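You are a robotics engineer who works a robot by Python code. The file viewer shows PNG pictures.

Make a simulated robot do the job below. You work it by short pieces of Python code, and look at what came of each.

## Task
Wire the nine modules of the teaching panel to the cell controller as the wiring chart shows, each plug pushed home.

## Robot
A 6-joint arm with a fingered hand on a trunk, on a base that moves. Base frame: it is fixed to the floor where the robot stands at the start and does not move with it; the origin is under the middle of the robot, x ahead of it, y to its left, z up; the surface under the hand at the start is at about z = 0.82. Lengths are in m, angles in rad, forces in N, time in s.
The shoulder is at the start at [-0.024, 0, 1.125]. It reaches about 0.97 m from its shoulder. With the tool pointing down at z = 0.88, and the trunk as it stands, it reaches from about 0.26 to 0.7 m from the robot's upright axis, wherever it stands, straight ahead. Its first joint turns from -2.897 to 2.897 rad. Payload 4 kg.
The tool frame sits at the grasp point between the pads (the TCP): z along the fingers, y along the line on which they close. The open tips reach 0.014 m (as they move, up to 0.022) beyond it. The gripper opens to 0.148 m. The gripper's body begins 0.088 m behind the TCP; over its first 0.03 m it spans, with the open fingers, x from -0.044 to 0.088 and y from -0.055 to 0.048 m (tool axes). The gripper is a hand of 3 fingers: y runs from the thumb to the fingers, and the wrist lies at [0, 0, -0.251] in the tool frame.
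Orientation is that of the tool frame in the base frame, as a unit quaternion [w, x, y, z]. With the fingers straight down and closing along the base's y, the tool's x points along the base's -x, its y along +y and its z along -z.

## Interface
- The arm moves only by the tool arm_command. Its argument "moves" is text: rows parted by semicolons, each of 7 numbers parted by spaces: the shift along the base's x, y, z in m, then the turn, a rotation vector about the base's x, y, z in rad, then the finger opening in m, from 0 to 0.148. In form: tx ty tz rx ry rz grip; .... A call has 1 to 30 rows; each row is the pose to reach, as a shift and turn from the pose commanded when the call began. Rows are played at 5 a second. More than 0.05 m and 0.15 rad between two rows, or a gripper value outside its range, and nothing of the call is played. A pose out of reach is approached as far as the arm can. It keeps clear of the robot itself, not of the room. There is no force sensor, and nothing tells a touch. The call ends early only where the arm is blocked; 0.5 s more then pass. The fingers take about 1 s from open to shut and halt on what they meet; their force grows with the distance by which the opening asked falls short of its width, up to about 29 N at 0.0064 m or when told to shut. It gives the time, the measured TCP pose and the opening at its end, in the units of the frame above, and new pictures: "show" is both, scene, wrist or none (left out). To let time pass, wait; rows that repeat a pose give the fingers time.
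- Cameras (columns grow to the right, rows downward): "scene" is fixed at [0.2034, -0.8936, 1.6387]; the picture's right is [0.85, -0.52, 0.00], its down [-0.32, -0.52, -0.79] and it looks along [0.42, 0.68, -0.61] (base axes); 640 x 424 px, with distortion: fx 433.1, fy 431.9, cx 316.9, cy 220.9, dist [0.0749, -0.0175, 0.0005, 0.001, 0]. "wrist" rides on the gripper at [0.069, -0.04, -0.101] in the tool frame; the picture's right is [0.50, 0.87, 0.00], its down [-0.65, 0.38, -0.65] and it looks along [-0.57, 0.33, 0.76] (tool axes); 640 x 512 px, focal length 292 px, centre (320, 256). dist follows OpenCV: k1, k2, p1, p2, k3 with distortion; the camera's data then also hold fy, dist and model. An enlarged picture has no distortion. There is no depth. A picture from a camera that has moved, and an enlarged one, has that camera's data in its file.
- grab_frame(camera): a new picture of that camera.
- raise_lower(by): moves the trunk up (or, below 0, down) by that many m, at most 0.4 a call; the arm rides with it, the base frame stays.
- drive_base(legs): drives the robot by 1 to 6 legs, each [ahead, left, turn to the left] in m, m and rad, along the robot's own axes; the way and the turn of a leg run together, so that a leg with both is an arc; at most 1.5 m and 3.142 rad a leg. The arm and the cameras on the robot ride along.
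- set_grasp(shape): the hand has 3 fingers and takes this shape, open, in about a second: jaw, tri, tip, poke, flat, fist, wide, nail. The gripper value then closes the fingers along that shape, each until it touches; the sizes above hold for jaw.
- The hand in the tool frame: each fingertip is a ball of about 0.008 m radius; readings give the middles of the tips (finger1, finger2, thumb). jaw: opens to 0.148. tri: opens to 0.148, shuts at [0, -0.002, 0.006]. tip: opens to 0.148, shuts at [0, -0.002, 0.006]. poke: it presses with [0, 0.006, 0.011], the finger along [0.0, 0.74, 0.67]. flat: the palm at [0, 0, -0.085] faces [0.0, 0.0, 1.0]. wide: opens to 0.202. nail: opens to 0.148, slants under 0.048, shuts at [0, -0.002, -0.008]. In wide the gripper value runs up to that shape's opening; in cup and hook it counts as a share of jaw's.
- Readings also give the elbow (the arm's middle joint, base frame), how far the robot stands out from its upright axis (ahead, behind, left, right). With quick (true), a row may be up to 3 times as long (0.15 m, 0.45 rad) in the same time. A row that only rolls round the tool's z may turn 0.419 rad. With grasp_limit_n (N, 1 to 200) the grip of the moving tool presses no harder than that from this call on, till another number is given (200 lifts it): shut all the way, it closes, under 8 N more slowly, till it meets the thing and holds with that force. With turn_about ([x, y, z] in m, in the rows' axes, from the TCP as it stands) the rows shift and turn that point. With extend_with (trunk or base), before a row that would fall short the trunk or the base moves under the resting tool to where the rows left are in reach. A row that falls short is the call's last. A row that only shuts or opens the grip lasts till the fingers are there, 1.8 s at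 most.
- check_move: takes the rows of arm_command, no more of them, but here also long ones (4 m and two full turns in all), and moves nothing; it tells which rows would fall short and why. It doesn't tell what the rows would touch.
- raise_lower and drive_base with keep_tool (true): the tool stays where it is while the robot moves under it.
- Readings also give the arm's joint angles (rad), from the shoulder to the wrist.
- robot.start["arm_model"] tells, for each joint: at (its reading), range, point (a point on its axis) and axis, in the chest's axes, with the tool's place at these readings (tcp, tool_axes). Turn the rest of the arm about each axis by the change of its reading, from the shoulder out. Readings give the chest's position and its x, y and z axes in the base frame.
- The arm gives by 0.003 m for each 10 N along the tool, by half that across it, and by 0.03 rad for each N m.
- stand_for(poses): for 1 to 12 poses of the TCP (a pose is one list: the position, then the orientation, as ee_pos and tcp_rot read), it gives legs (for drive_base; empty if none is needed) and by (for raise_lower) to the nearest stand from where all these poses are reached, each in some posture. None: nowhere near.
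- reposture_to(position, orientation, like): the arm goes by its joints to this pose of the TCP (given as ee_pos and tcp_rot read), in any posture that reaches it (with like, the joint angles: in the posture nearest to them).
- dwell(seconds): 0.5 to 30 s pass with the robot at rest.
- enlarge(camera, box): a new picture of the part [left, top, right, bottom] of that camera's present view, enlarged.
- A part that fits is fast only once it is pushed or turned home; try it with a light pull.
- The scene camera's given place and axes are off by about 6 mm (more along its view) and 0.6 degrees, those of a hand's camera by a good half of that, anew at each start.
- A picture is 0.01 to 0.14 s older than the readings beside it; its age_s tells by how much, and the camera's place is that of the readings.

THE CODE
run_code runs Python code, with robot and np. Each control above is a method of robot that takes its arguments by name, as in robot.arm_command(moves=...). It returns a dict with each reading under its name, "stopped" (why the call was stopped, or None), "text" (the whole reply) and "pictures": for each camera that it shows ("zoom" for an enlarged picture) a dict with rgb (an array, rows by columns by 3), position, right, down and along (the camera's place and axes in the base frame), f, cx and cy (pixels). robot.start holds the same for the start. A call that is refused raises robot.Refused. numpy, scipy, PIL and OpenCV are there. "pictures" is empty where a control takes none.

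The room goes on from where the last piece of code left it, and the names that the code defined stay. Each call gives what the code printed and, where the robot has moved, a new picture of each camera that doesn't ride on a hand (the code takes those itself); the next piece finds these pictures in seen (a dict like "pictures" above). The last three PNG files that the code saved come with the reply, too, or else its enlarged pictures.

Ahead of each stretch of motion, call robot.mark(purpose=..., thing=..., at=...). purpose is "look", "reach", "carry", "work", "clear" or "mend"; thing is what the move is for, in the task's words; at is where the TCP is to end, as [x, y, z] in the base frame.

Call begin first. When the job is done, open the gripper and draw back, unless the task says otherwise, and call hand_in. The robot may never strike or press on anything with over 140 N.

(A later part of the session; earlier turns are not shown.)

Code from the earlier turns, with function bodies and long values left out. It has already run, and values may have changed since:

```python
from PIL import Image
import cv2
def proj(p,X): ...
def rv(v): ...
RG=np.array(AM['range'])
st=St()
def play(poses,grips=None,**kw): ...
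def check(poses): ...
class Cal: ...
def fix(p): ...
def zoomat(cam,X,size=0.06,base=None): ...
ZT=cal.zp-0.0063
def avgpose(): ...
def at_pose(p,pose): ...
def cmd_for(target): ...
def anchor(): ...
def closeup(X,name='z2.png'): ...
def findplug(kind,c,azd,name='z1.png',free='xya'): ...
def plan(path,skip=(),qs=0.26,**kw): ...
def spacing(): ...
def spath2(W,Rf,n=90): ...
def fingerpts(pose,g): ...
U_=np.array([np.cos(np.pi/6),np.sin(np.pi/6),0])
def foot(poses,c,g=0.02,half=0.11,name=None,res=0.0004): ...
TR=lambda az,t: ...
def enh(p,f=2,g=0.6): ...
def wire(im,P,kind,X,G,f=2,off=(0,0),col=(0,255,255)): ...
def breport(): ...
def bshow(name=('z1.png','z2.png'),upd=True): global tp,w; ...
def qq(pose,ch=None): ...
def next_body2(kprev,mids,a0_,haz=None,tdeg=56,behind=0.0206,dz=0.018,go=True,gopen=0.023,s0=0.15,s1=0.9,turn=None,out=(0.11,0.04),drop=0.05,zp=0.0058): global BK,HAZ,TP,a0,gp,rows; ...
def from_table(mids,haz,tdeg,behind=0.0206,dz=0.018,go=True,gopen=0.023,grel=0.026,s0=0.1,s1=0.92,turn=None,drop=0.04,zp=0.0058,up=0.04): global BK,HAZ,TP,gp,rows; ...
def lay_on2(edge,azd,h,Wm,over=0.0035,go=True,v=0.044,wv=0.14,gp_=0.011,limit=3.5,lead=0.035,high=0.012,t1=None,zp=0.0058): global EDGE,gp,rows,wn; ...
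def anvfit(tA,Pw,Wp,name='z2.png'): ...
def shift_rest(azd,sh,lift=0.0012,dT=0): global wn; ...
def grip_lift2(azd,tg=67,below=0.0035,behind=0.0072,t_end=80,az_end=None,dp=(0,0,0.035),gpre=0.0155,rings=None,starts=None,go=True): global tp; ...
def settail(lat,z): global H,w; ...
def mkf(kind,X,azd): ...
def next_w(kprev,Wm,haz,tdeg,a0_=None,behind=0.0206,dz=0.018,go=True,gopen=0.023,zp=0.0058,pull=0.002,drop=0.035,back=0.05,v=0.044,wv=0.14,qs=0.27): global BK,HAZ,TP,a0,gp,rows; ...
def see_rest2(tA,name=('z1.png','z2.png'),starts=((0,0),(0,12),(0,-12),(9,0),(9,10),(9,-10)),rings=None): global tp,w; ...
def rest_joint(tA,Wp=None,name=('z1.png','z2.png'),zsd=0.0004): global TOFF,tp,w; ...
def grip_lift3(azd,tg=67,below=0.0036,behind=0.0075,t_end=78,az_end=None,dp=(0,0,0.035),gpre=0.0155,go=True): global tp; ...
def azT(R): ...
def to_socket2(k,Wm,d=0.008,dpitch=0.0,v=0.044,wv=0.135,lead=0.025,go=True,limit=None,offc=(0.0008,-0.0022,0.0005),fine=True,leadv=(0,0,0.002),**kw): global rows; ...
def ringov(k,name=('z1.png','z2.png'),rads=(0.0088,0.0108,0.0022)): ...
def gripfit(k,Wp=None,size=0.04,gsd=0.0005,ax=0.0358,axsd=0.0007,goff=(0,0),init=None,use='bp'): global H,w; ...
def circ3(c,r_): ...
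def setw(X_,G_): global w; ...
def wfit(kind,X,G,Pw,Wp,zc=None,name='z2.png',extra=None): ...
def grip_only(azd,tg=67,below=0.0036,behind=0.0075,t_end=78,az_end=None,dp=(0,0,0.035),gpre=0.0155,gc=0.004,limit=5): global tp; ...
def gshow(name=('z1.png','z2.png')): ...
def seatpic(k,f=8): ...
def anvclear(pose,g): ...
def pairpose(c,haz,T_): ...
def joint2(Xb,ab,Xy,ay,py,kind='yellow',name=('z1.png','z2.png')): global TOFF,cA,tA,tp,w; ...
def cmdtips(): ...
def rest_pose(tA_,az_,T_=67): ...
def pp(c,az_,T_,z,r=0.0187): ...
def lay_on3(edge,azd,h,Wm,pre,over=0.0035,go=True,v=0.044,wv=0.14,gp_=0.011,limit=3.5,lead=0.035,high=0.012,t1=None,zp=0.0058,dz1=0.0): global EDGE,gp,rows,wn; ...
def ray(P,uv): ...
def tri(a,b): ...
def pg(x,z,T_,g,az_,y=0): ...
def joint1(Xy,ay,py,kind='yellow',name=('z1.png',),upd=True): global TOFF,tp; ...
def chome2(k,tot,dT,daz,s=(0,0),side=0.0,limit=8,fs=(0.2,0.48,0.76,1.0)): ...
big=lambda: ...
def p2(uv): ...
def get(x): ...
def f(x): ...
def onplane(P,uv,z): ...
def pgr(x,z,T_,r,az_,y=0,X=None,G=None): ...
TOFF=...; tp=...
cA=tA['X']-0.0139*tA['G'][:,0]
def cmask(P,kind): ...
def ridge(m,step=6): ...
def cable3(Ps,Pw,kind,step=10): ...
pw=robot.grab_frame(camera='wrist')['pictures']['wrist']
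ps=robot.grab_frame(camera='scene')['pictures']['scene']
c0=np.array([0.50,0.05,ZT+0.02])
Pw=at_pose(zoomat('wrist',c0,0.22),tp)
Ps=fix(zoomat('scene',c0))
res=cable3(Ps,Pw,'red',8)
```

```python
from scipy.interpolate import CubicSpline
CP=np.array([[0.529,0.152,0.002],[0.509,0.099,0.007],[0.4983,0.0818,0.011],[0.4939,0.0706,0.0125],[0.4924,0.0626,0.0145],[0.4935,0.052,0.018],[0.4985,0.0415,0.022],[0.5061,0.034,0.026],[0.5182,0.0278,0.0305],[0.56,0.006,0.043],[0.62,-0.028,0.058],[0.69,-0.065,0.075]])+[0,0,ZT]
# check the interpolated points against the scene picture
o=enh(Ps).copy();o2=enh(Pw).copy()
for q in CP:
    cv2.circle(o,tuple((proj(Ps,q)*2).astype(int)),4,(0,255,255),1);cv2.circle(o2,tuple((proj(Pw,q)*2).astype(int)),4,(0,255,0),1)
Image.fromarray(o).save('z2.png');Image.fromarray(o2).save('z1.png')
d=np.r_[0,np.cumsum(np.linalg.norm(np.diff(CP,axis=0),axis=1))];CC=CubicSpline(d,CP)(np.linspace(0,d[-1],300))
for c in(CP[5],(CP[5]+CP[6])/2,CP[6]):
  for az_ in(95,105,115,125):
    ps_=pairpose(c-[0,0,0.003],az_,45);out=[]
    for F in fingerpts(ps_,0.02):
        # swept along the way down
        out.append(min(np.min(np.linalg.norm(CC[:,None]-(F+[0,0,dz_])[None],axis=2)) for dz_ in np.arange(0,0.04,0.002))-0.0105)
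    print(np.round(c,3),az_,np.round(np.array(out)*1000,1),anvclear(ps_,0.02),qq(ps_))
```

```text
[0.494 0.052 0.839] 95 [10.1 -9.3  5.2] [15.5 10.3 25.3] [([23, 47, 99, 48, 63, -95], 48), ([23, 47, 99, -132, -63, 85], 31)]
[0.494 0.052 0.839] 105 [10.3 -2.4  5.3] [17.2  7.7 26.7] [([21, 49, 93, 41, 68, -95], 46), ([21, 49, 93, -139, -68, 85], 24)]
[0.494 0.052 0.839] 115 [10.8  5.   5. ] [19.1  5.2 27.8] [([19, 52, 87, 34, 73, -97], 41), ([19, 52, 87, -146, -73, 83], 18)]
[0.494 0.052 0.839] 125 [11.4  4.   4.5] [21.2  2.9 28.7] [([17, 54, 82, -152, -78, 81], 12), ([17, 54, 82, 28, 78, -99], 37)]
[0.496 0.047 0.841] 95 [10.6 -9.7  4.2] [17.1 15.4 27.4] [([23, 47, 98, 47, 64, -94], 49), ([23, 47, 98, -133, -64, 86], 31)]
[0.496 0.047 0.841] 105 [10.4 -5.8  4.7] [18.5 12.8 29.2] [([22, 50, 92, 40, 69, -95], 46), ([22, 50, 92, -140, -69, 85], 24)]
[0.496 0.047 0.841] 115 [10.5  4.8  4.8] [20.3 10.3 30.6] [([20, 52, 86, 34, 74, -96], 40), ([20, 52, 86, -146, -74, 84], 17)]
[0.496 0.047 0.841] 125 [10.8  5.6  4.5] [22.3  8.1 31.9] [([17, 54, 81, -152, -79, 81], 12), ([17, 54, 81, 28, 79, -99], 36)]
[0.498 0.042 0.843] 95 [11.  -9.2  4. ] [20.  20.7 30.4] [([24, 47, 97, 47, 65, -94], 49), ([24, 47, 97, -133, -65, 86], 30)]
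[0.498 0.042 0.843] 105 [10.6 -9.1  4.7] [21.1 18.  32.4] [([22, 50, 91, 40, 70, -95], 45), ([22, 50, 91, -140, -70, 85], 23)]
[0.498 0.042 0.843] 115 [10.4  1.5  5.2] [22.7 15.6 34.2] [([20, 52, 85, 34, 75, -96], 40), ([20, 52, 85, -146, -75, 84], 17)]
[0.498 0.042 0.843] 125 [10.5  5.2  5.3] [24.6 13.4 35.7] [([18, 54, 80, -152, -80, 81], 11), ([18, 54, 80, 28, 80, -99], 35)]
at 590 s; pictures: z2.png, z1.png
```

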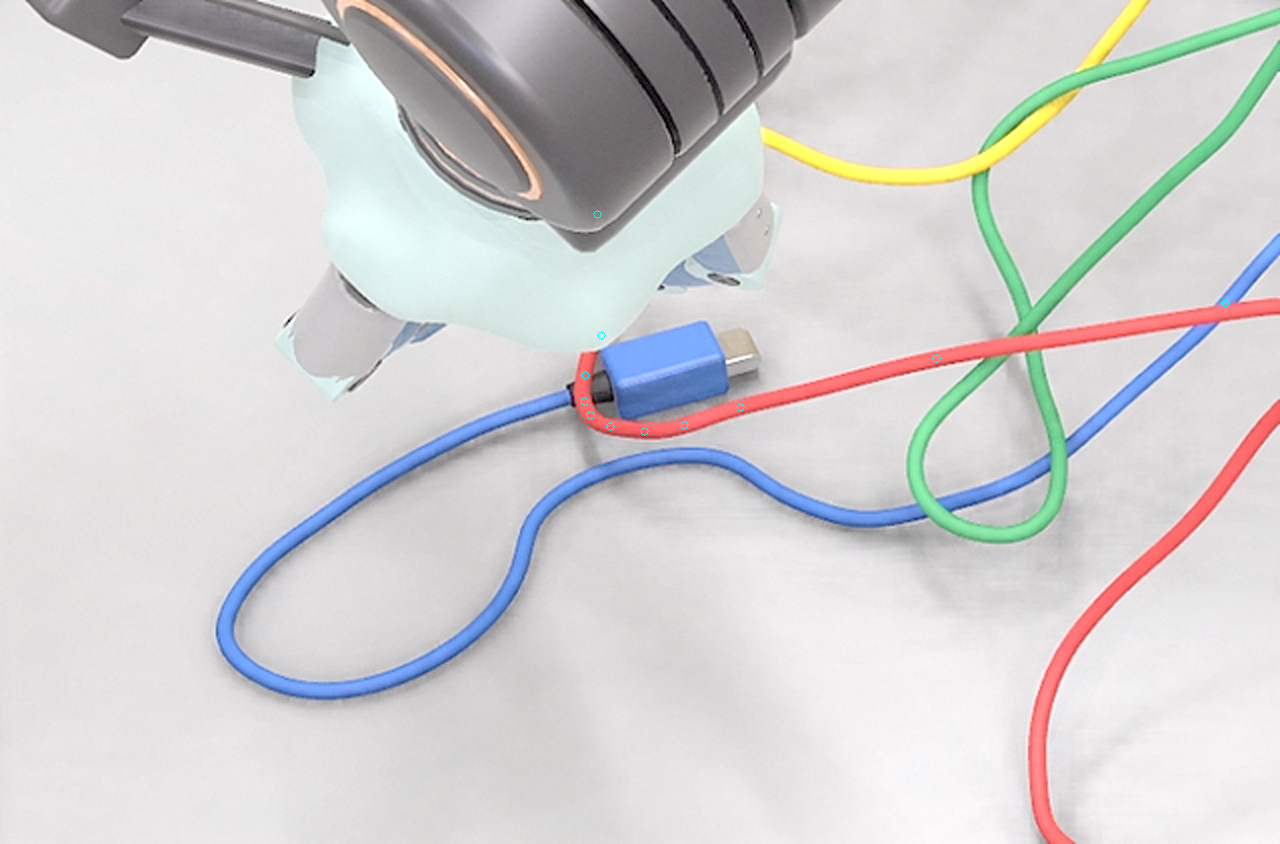

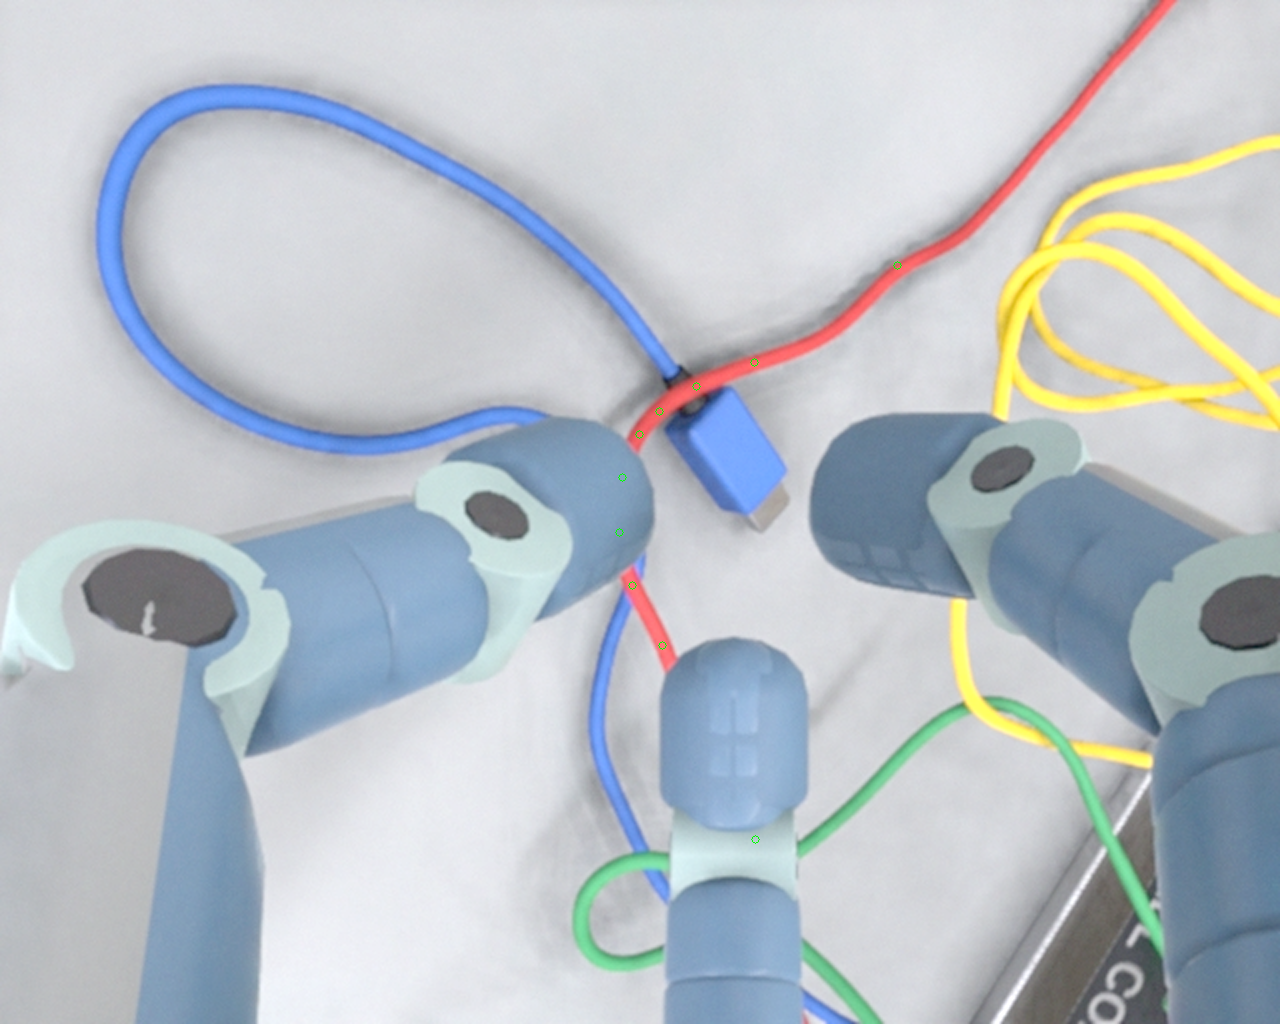

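```python
cpin=np.array([0.4955,0.047,ZT+0.0168]);AZ=116
e_=pairpose(cpin,AZ,45);e_=(e_[0]-TOFF*[1,1,0],e_[1])
W=[list(st.p)+[82,44],list(e_[0]+[-0.006,-0.006,0.045])+[108,45],list(e_[0]+[0,0,0.018])+[AZ,45],list(e_[0])+[AZ,45]]
rows=plan(spath2(W,TR),v=0.04,w=0.13);c_=check(rows).split('\n')[0];print(c_)
if 'every row' in c_:
    robot.mark(purpose='reach',thing='red lead for BLOWER: its cable lies over the blue plug',at=[float(x) for x in e_[0]])
    play(rows,[0.02]*len(rows));closeup(cpin,'z1.png')
```

```text
q start [30, 32, 0, 112, -129, -63, 90] end [20, 51, 0, 86, -147, -74, 83] min|q6| 63 limit margin 17 ikerr 0.0000
clear {'knobs': (0.052, 'wrist', 0.83), 'plugs': (0.046, 'wrist', 1.0), 'table': (0.056, 'palm', 1.0)}
7 rows
every row is in reach
t 592.3 stopped: None pos [0.4941 0.0495 0.8497] err mm [0.5 0.6 2. ] deg [-0.17  0.28  0.05] gap 0.0199 q [19, 52, 0, 86, -147, -74, 84]
at 592 s; pictures: scene, z1.png
```

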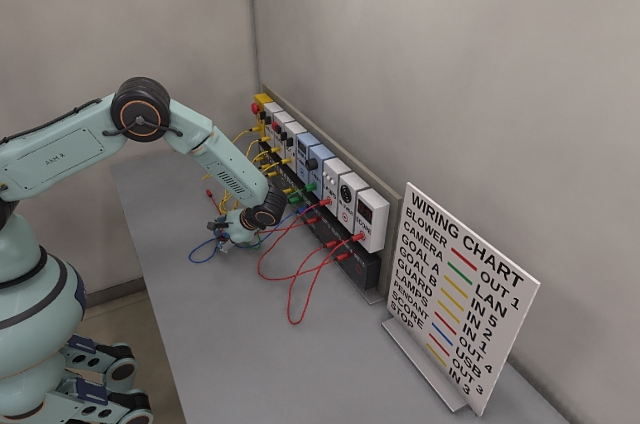

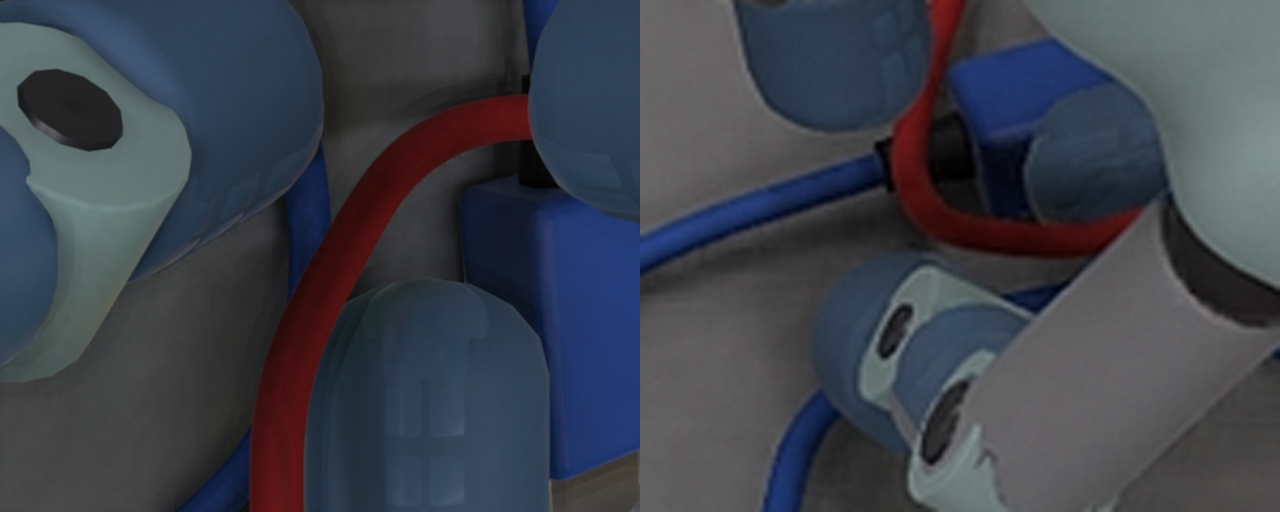

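```python
p_,R_=st.p.copy(),st.R.copy()
a_=(p_+[0,0,-0.0022],R_)
play([a_,a_,a_,a_],[0.016,0.002,0.002,0.002],grasp_limit_n=4);print(st.r['fingertips'],'spacing %.1f'%spacing());closeup(cpin,'z1.png')
```

```text
t 593.8 stopped: None pos [0.4938 0.0484 0.8474] err mm [ 0.2 -0.5  1.9] deg [-0.3   0.21  0.04] gap 0.0 q [19, 52, 0, 86, -147, -74, 84]
[[0.0042, 0.0036, 0.0068], [-0.0073, 0.0061, 0.0084], [0.0001, -0.0072, 0.0081]] spacing 15.2
at 594 s; pictures: scene, z1.png
```

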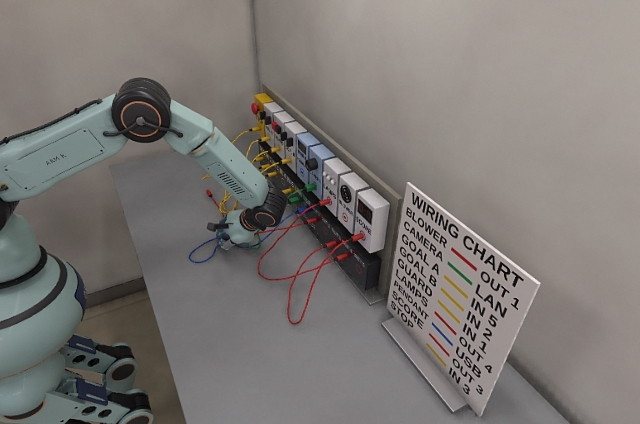

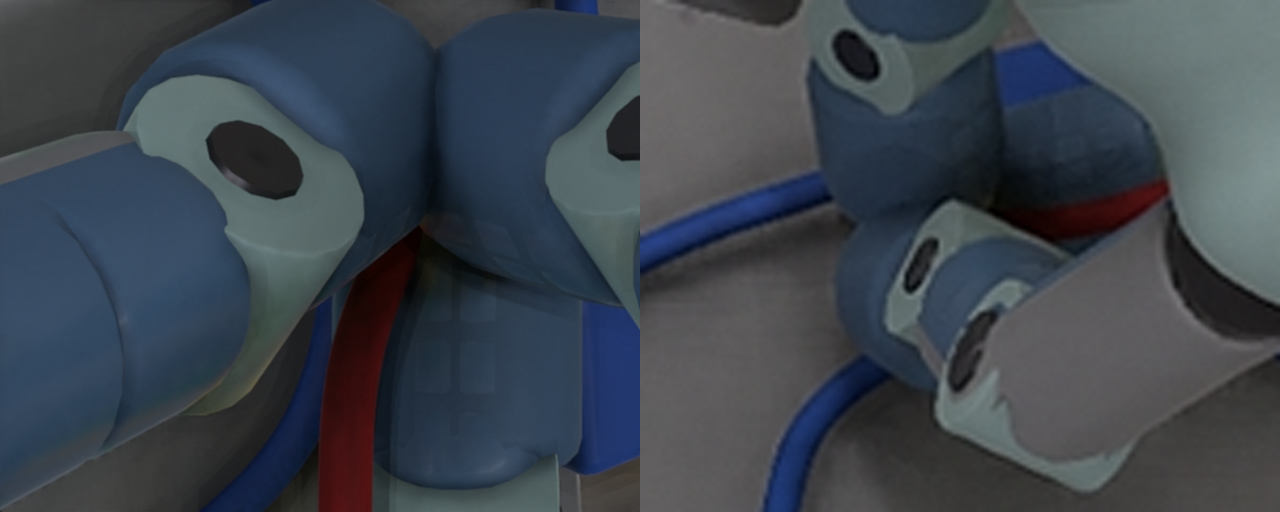

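```python
def PW(c,az_,T_): return list(pairpose(np.array([c[0],c[1],ZT+c[2]]),az_,T_)[0])+[az_,T_]
W=[list(st.p)+[AZ,45],PW((0.502,0.049,0.040),113,44),PW((0.535,0.056,0.052),100,42),PW((0.566,0.062,0.040),88,40)]
rows=plan(spath2(W,TR),v=0.03,w=0.12);c_=check(rows).split('\n')[0];print(c_)
if 'every row' in c_:
    robot.mark(purpose='carry',thing='red lead for BLOWER: lift its cable off the blue plug',at=[float(x) for x in rows[-1][0]])
    play(rows);print(st.r['fingertips'])
    Pw=fix(robot.grab_frame(camera='wrist')['pictures']['wrist']);Image.fromarray(enh(Pw)).save('z1.png');Image.fromarray(enh(fix(zoomat('scene',np.array([0.53,0.12,ZT]),0.3)))).save('z2.png')
```

```text
q start [20, 52, 0, 86, -147, -74, 83] end [19, 46, 0, 91, -132, -61, 99] min|q6| 61 limit margin 17 ikerr 0.0000
clear {'knobs': (0.053, 'wrist', 0.17), 'plugs': (0.045, 'wrist', 0.0), 'table': (0.054, 'palm', 0.0)}
6 rows
every row is in reach
t 595.5 stopped: None pos [0.5655 0.0642 0.8714] err mm [-0.6 -0.2  0.7] deg [-0.04  0.4   0.18] gap 0.0 q [19, 46, 0, 91, -132, -61, 100]
[[0.0042, 0.0036, 0.0068], [-0.0071, 0.0054, 0.0077], [0.0001, -0.0072, 0.0081]]
at 595 s; pictures: scene, z1.png, z2.png
```

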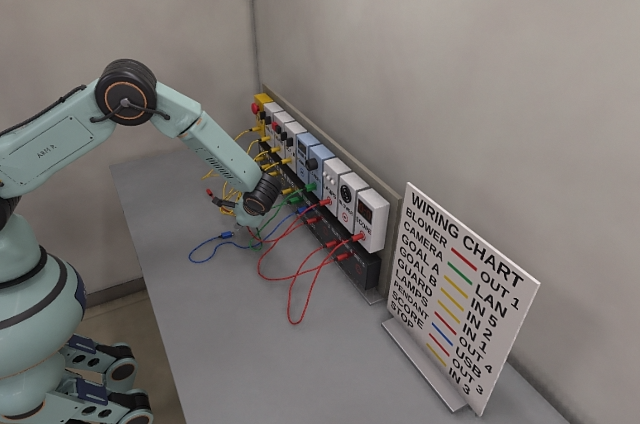

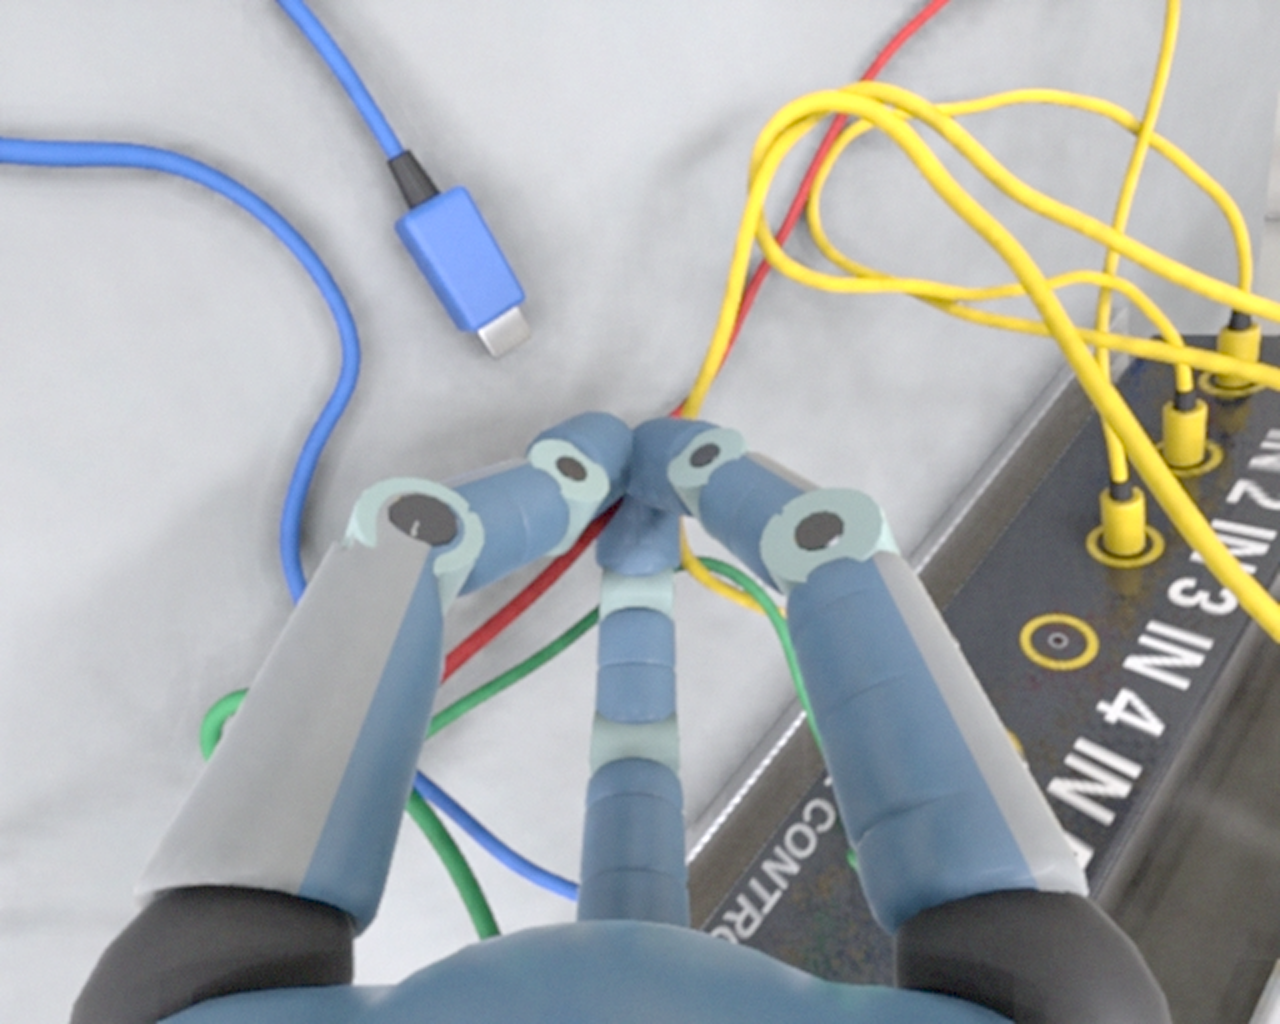

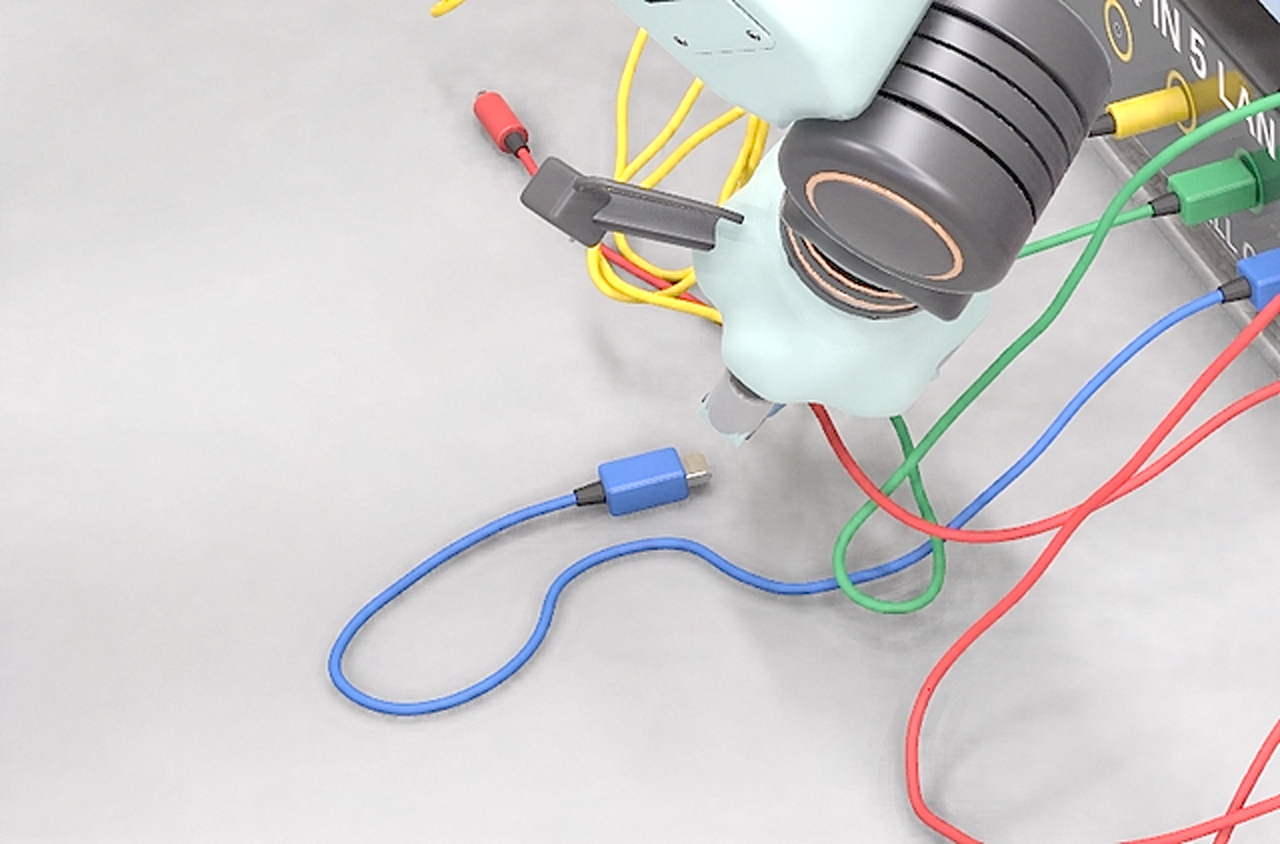

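```python
b_=findplug('blue',cA[:2],-6.3,name='z1.png');print(b_['X'],np.degrees(b_['a']))
tA=dict(X=b_['X'],G=b_['G'],a=b_['a'],kind='blue');cA=tA['X']-0.0139*tA['G'][:,0]
for T_ in(22,30,40,50):
    e_=pp(tA['X']-0.017*tA['G'][:,0],np.degrees(tA['a']),T_,0.0088);print(T_,qq(e_))
    e2=pp(np.array([0.467,0.259]),18,T_,0.0088);print('   dest',qq(e2))
print(np.round(np.degrees(RG)))
```

```text
blue front [0.5302 0.0772 0.8274] az -9.3 pitch 0.0 roll -0.0 res 0.22 [[95, 0, 24, 0]] sd mm [0.12 0.26 0.01] deg [0.  0.  0.6] {}
[0.5302 0.0772 0.8274] -9.319791196383381
22 [([-2, 31, 126, 36, -7, 35], 21), ([-2, 31, 126, -144, 7, -145], 20)]
   dest [([-23, 31, 128, 30, -9, 34], 19), ([-23, 31, 128, -150, 9, -146], 14)]
30 [([-3, 32, 131, 18, -21, 53], 15), ([-3, 32, 131, -162, 21, -127], 2)]
   dest [([-23, 32, 133, 14, -23, 50], 13), ([-23, 32, 133, -166, 23, -130], -2)]
40 [([-4, 35, 137, 14, -39, 59], 10), ([-4, 35, 137, -166, 39, -121], -1)]
   dest [([-24, 35, 139, 9, -41, 56], 8), ([-24, 35, 139, -171, 41, -124], -6)]
50 [([-6, 40, 140, 14, -58, 62], 6), ([-5, 40, 140, -166, 58, -118], -2)]
   dest [([-24, 41, 142, 8, -61, 58], 4), ([-24, 41, 142, -172, 61, -122], -8)]
[[-164.  164.]
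 [ -84.  118.]
 [   0.    0.]
 [   2.  147.]
 [-164.  164.]
 [-115.  115.]
 [-172.  172.]]
at 595 s; pictures: z1.png
```

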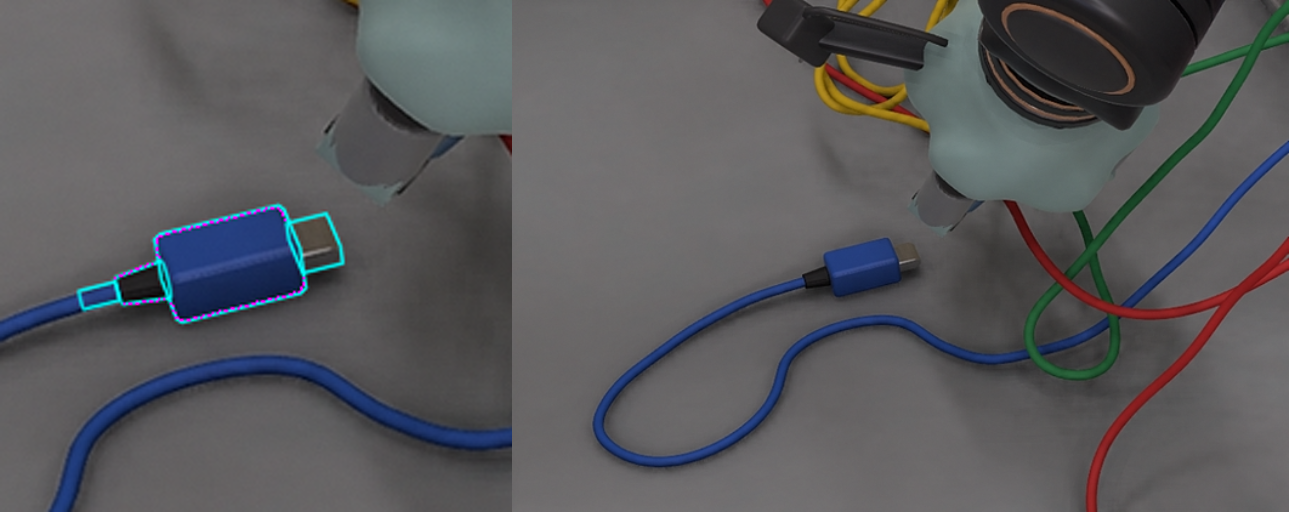

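```python
AZB=np.degrees(tA['a']);TB=32
gpb=pp(tA['X']-0.017*tA['G'][:,0],AZB,TB,0.0088);hov=gpb[0]+[0,0,0.02]
W=[list(st.p)+[88,40],list(st.p+[-0.006,-0.004,0.03])+[82,39],[0.535,0.066,0.925,50,37],[0.513,0.076,0.905,10,34],list(hov+[0,0,0.018])+[AZB+2,TB],list(hov)+[AZB,TB]]
rows=plan(spath2(W,TR),v=0.044,w=0.14,qs=0.27);c_=check(rows).split('\n')[0];print(c_)
if 'every row' in c_:
    a_=(st.p.copy(),st.R.copy())
    robot.mark(purpose='reach',thing='blue plug: move it as a rest to where the red plug can lie on it',at=[float(x) for x in gpb[0]])
    play([a_]+rows,[0.026]*(len(rows)+1));Image.fromarray(enh(fix(zoomat('scene',np.array([0.53,0.12,ZT]),0.3)))).save('z2.png');Image.fromarray(enh(robot.grab_frame(camera='wrist')['pictures']['wrist'])).save('z1.png')
```

```text
q start [19, 46, 0, 91, -132, -61, 99] end [-3, 29, 0, 133, 19, -22, 53] min|q6| 18 limit margin 11 ikerr 0.0000
clear {'knobs': (0.059, 'wrist', 0.0)}
16 rows
every row is in reach
t 599.9 stopped: None pos [0.5197 0.0785 0.8596] err mm [ 1.1 -0.6  0.7] deg [ 0.34 -0.1   0.03] gap 0.0259 q [-3, 29, 0, 133, 17, -22, 54]
at 600 s; pictures: scene, z2.png, z1.png
```

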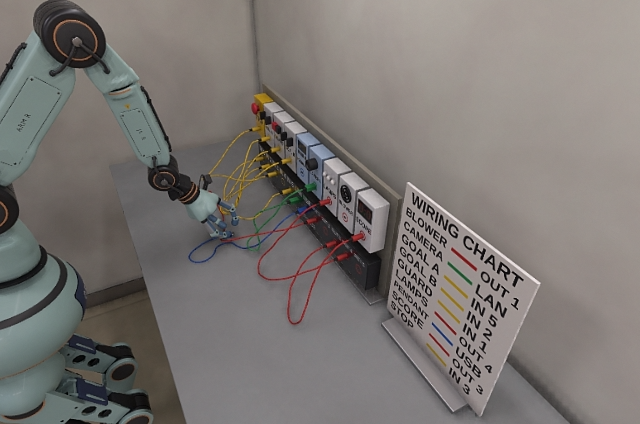

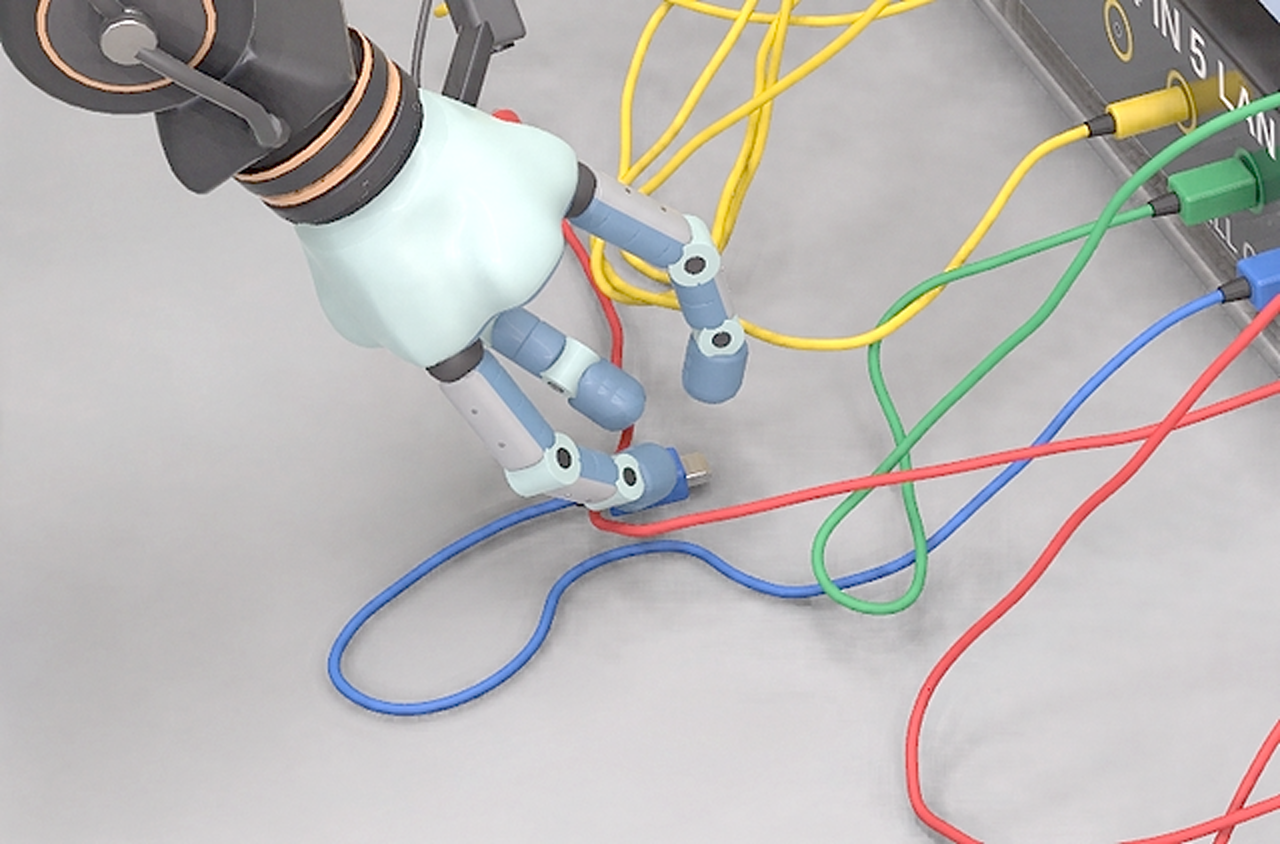

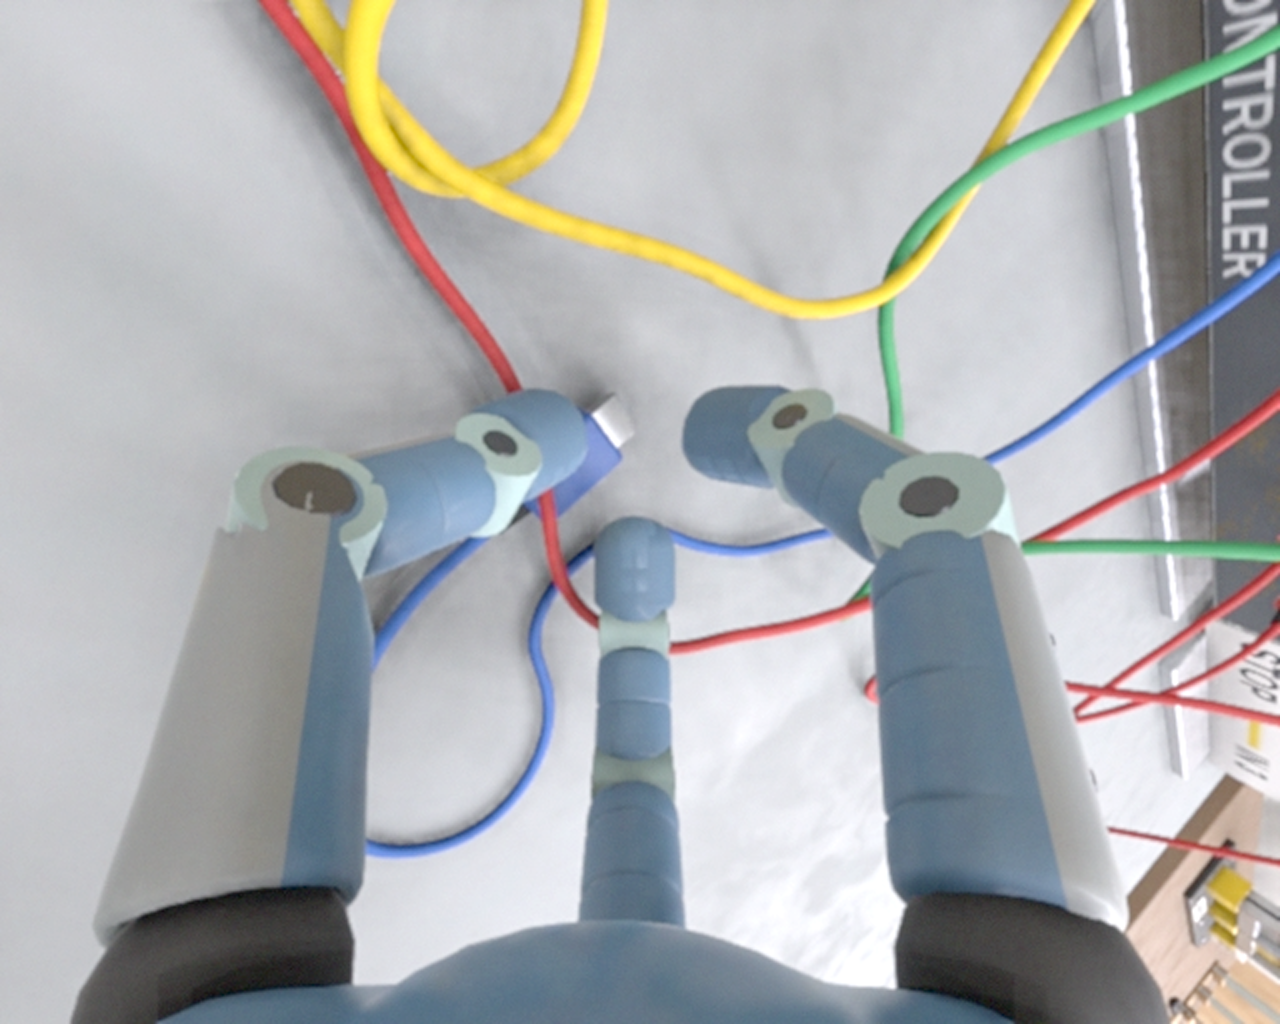

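```python
pose=avgpose();tp=(pose[0]+TOFF,pose[1])
c0=np.array([0.51,0.07,ZT+0.012])
Pw=at_pose(zoomat('wrist',c0,0.12),tp);Ps=fix(zoomat('scene',c0))
res=cable3(Ps,Pw,'red',6)
pts=sorted([np.round([q[0],q[1],(q[2]-ZT)],4).tolist() for a_,b_ in res for q in b_ if 0.45<a_[0]<0.6 and -0.03<a_[1]<0.25 and q[2]-ZT<0.04],key=lambda q:q[1]);print(pts)
Image.fromarray(wire(enh(Pw),Pw,'blue',tA['X'],tA['G'])).save('z1.png')
o=proj(Ps,c0).astype(int)-[100,80];b_=cv2.resize(enh(Ps,1)[o[1]:o[1]+160,o[0]:o[0]+200],None,fx=6,fy=6,interpolation=cv2.INTER_CUBIC);Image.fromarray(wire(b_,Ps,'blue',tA['X'],tA['G'],6,o)).save('z2.png')
```

```text
[[0.5182, 0.0127, 0.0385], [0.514, 0.0163, 0.0365], [0.5099, 0.0191, 0.035], [0.5063, 0.0217, 0.0335], [0.5033, 0.0232, 0.0325], [0.4993, 0.0261, 0.031], [0.4957, 0.0287, 0.03], [0.4897, 0.0516, 0.0205], [0.4927, 0.0616, 0.012], [0.496, 0.0638, 0.007], [0.4998, 0.0668, 0.0025], [0.5228, 0.1048, 0.0095]]
at 600 s; pictures: z1.png, z2.png
```

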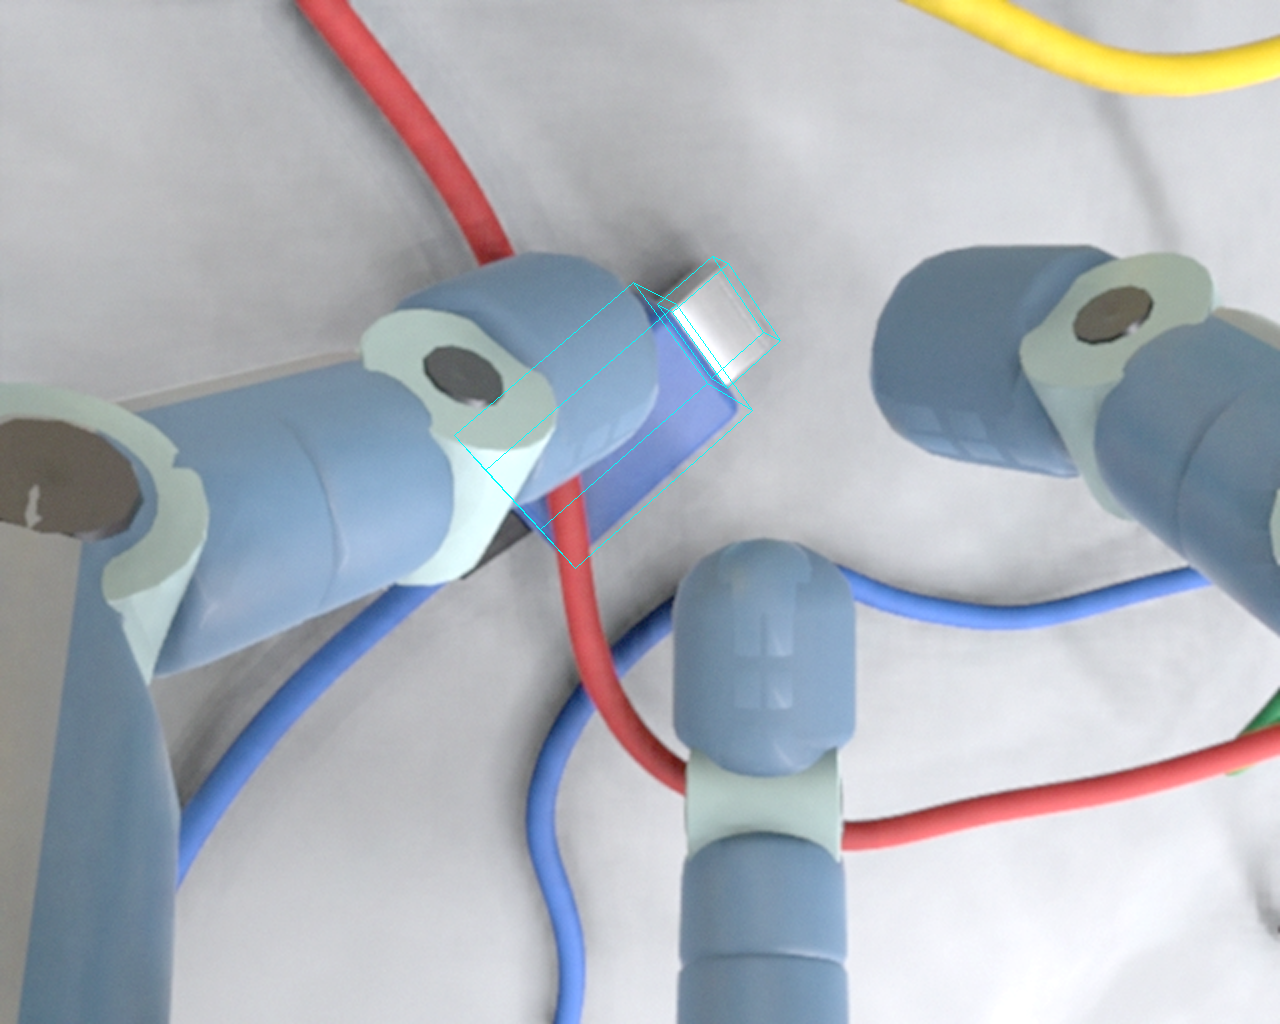

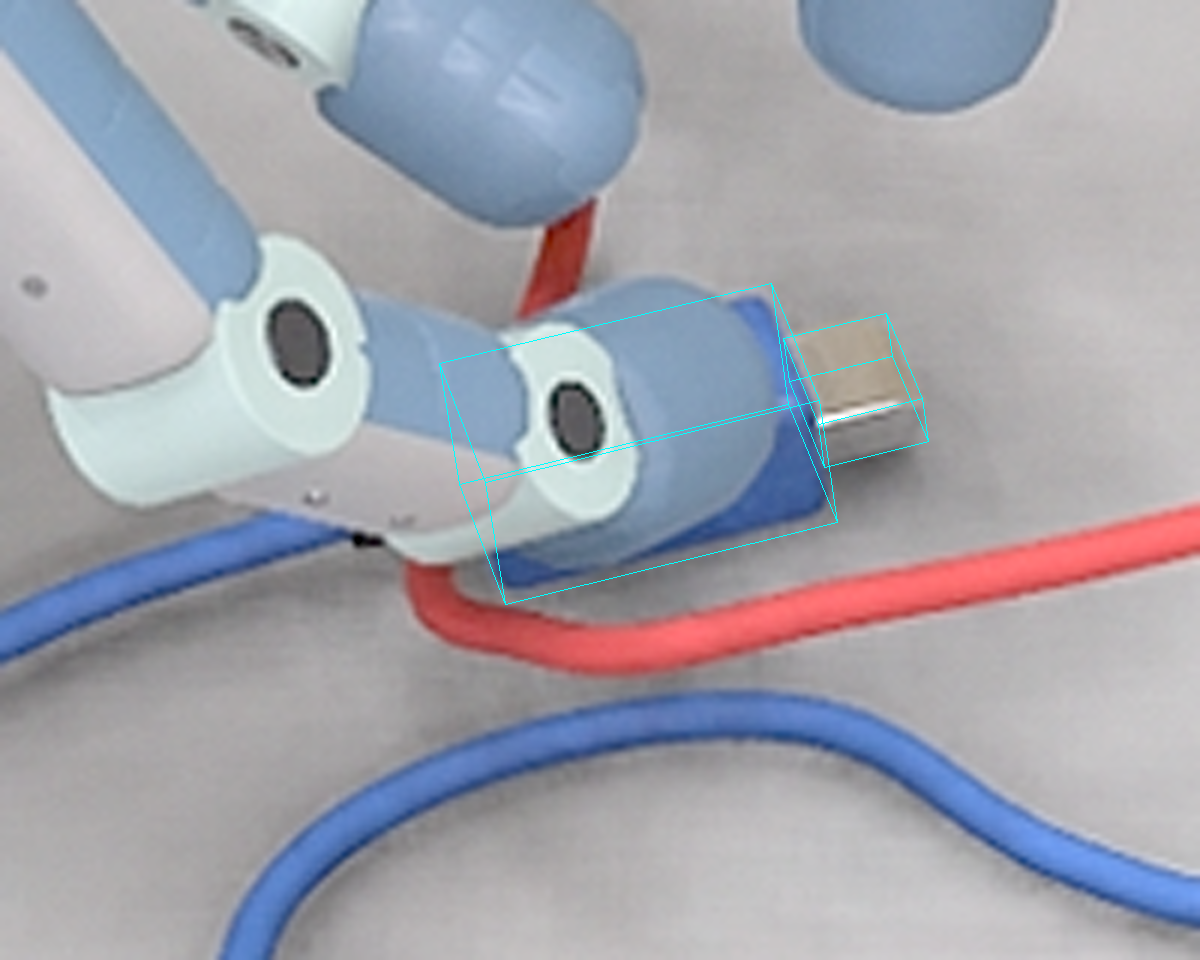

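```python
anchor();Xf,G1=tA['X'].copy(),tA['G'].copy();print((tp[0]-st.p)*1000)
rows=[pg(-33,33,34,26,AZB),pg(-50,27,37,26,AZB),pg(-51,11,38,26,AZB),pg(-36,9.0,38,26,AZB),pg(-18.5,8.8,38,26,AZB)]
def pg(x,z,T_,g,az_,y=0):
    g=g*0.001 if g>1 else g
    R=TR(np.radians(az_),np.radians(T_));c=Xf+x*0.001*G1[:,0]+y*0.001*G1[:,1];c[2]=ZT+z*0.001;return cmd_for((c-R@(-(0.0082+g/2)/2*U_+[0,0,0.0052]),R))
rows=[pg(-33,33,34,0.026,AZB),pg(-50,27,37,0.026,AZB),pg(-51,11.5,38,0.026,AZB),pg(-36,9.3,38,0.026,AZB),pg(-18.5,8.8,38,0.026,AZB)]
print([np.round(r_[0],4) for r_ in rows]);c_=check(rows).split('\n')[0];print(c_)
if 'every row' in c_:
    robot.mark(purpose='mend',thing='blue plug: take it from under the red cable that sprang back',at=[float(x) for x in rows[-1][0]])
    play(rows,[0.026]*5);closeup(cA,'z1.png')
```

```text
[ 1.7438 -1.4259  1.4255]
[array([0.5017, 0.083 , 0.8627]), array([0.4844, 0.0859, 0.857 ]), array([0.4832, 0.0861, 0.8416]), array([0.498 , 0.0836, 0.8394]), array([0.5153, 0.0808, 0.8389])]
every row is in reach
t 601.3 stopped: None pos [0.5159 0.0804 0.8402] err mm [ 0.6 -0.4  1.3] deg [0.39 0.22 0.22] gap 0.0257 q [-4, 34, 0, 136, 15, -35, 58]
at 601 s; pictures: scene, z1.png
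```

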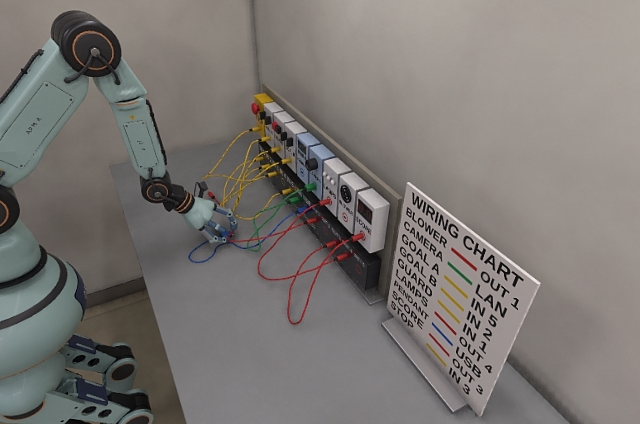

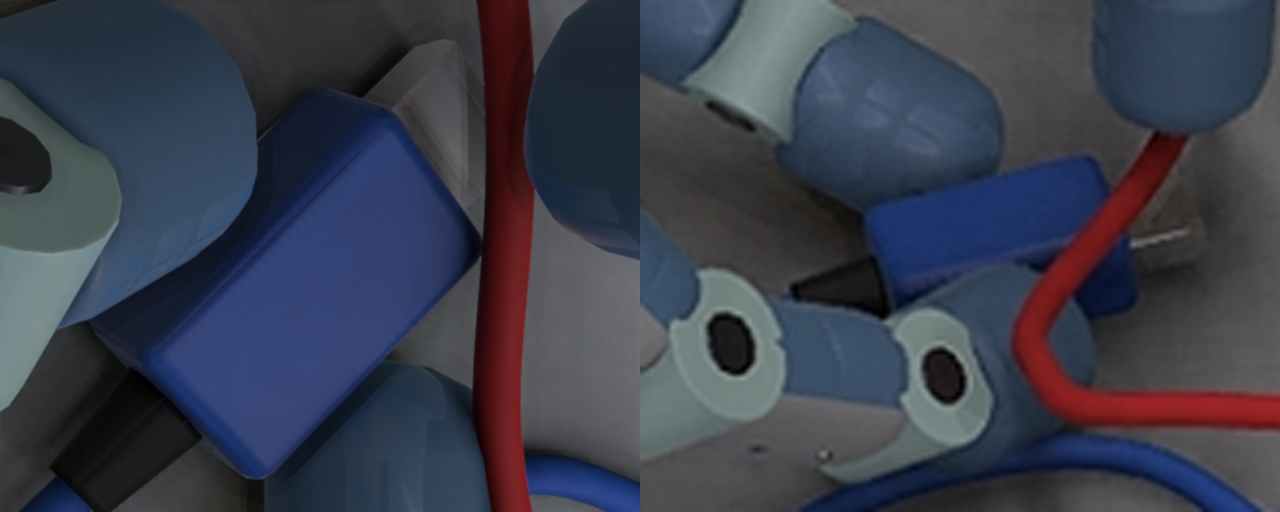

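```python
a_=pg(-18.5,8.6,38,0.021,AZB)
play([a_]*4,[0.022,0.013,0.013,0.013],grasp_limit_n=5);print(st.r['fingertips'],'spacing %.1f'%spacing())
if 29<spacing()<35:
    R0_=st.R.copy();p0_=st.p.copy();d=G1[:,0];n_=G1[:,1]
    rows=[(p0_-0.008*d+[0,0,0.002],R0_),(p0_-0.030*d+0.002*n_+[0,0,0.003],R0_),(p0_-0.052*d+0.010*n_+[0,0,0.004],rv([0,0,0.05])@R0_),(p0_-0.064*d+0.028*n_+[0,0,0.005],rv([0,0,0.12])@R0_)]
    c_=check(rows).split('\n')[0];print(c_)
    if 'every row' in c_:
        robot.mark(purpose='carry',thing='blue plug: move it as a rest to where the red plug can lie on it',at=[0.467,0.259,0.84])
        play(rows);print(st.r['fingertips'],'spacing %.1f'%spacing())
    closeup(st.p,'z1.png');Image.fromarray(enh(fix(zoomat('scene',np.array([0.50,0.14,ZT]),0.3)))).save('z2.png')
```

```text
t 602.3 stopped: None pos [0.5147 0.0819 0.8387] err mm [0.4 0.9 0.8] deg [0.39 0.22 0.22] gap 0.0226 q [-4, 34, 0, 136, 15, -35, 58]
[[0.0117, 0.007, 0.0037], [-0.0145, 0.0093, 0.0057], [0.0005, -0.0172, 0.0055]] spacing 30.5
every row is in reach
t 603.6 stopped: None pos [0.4567 0.1185 0.8447] err mm [ 1.  -0.5  1.8] deg [ 0.02 -0.07  0.2 ] gap 0.0226 q [-9, 32, 0, 146, 12, -43, 59]
[[0.0117, 0.007, 0.0037], [-0.0145, 0.0093, 0.0057], [0.0, -0.019, 0.0056]] spacing 31.8
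at 604 s; pictures: scene, z1.png, z2.png
```

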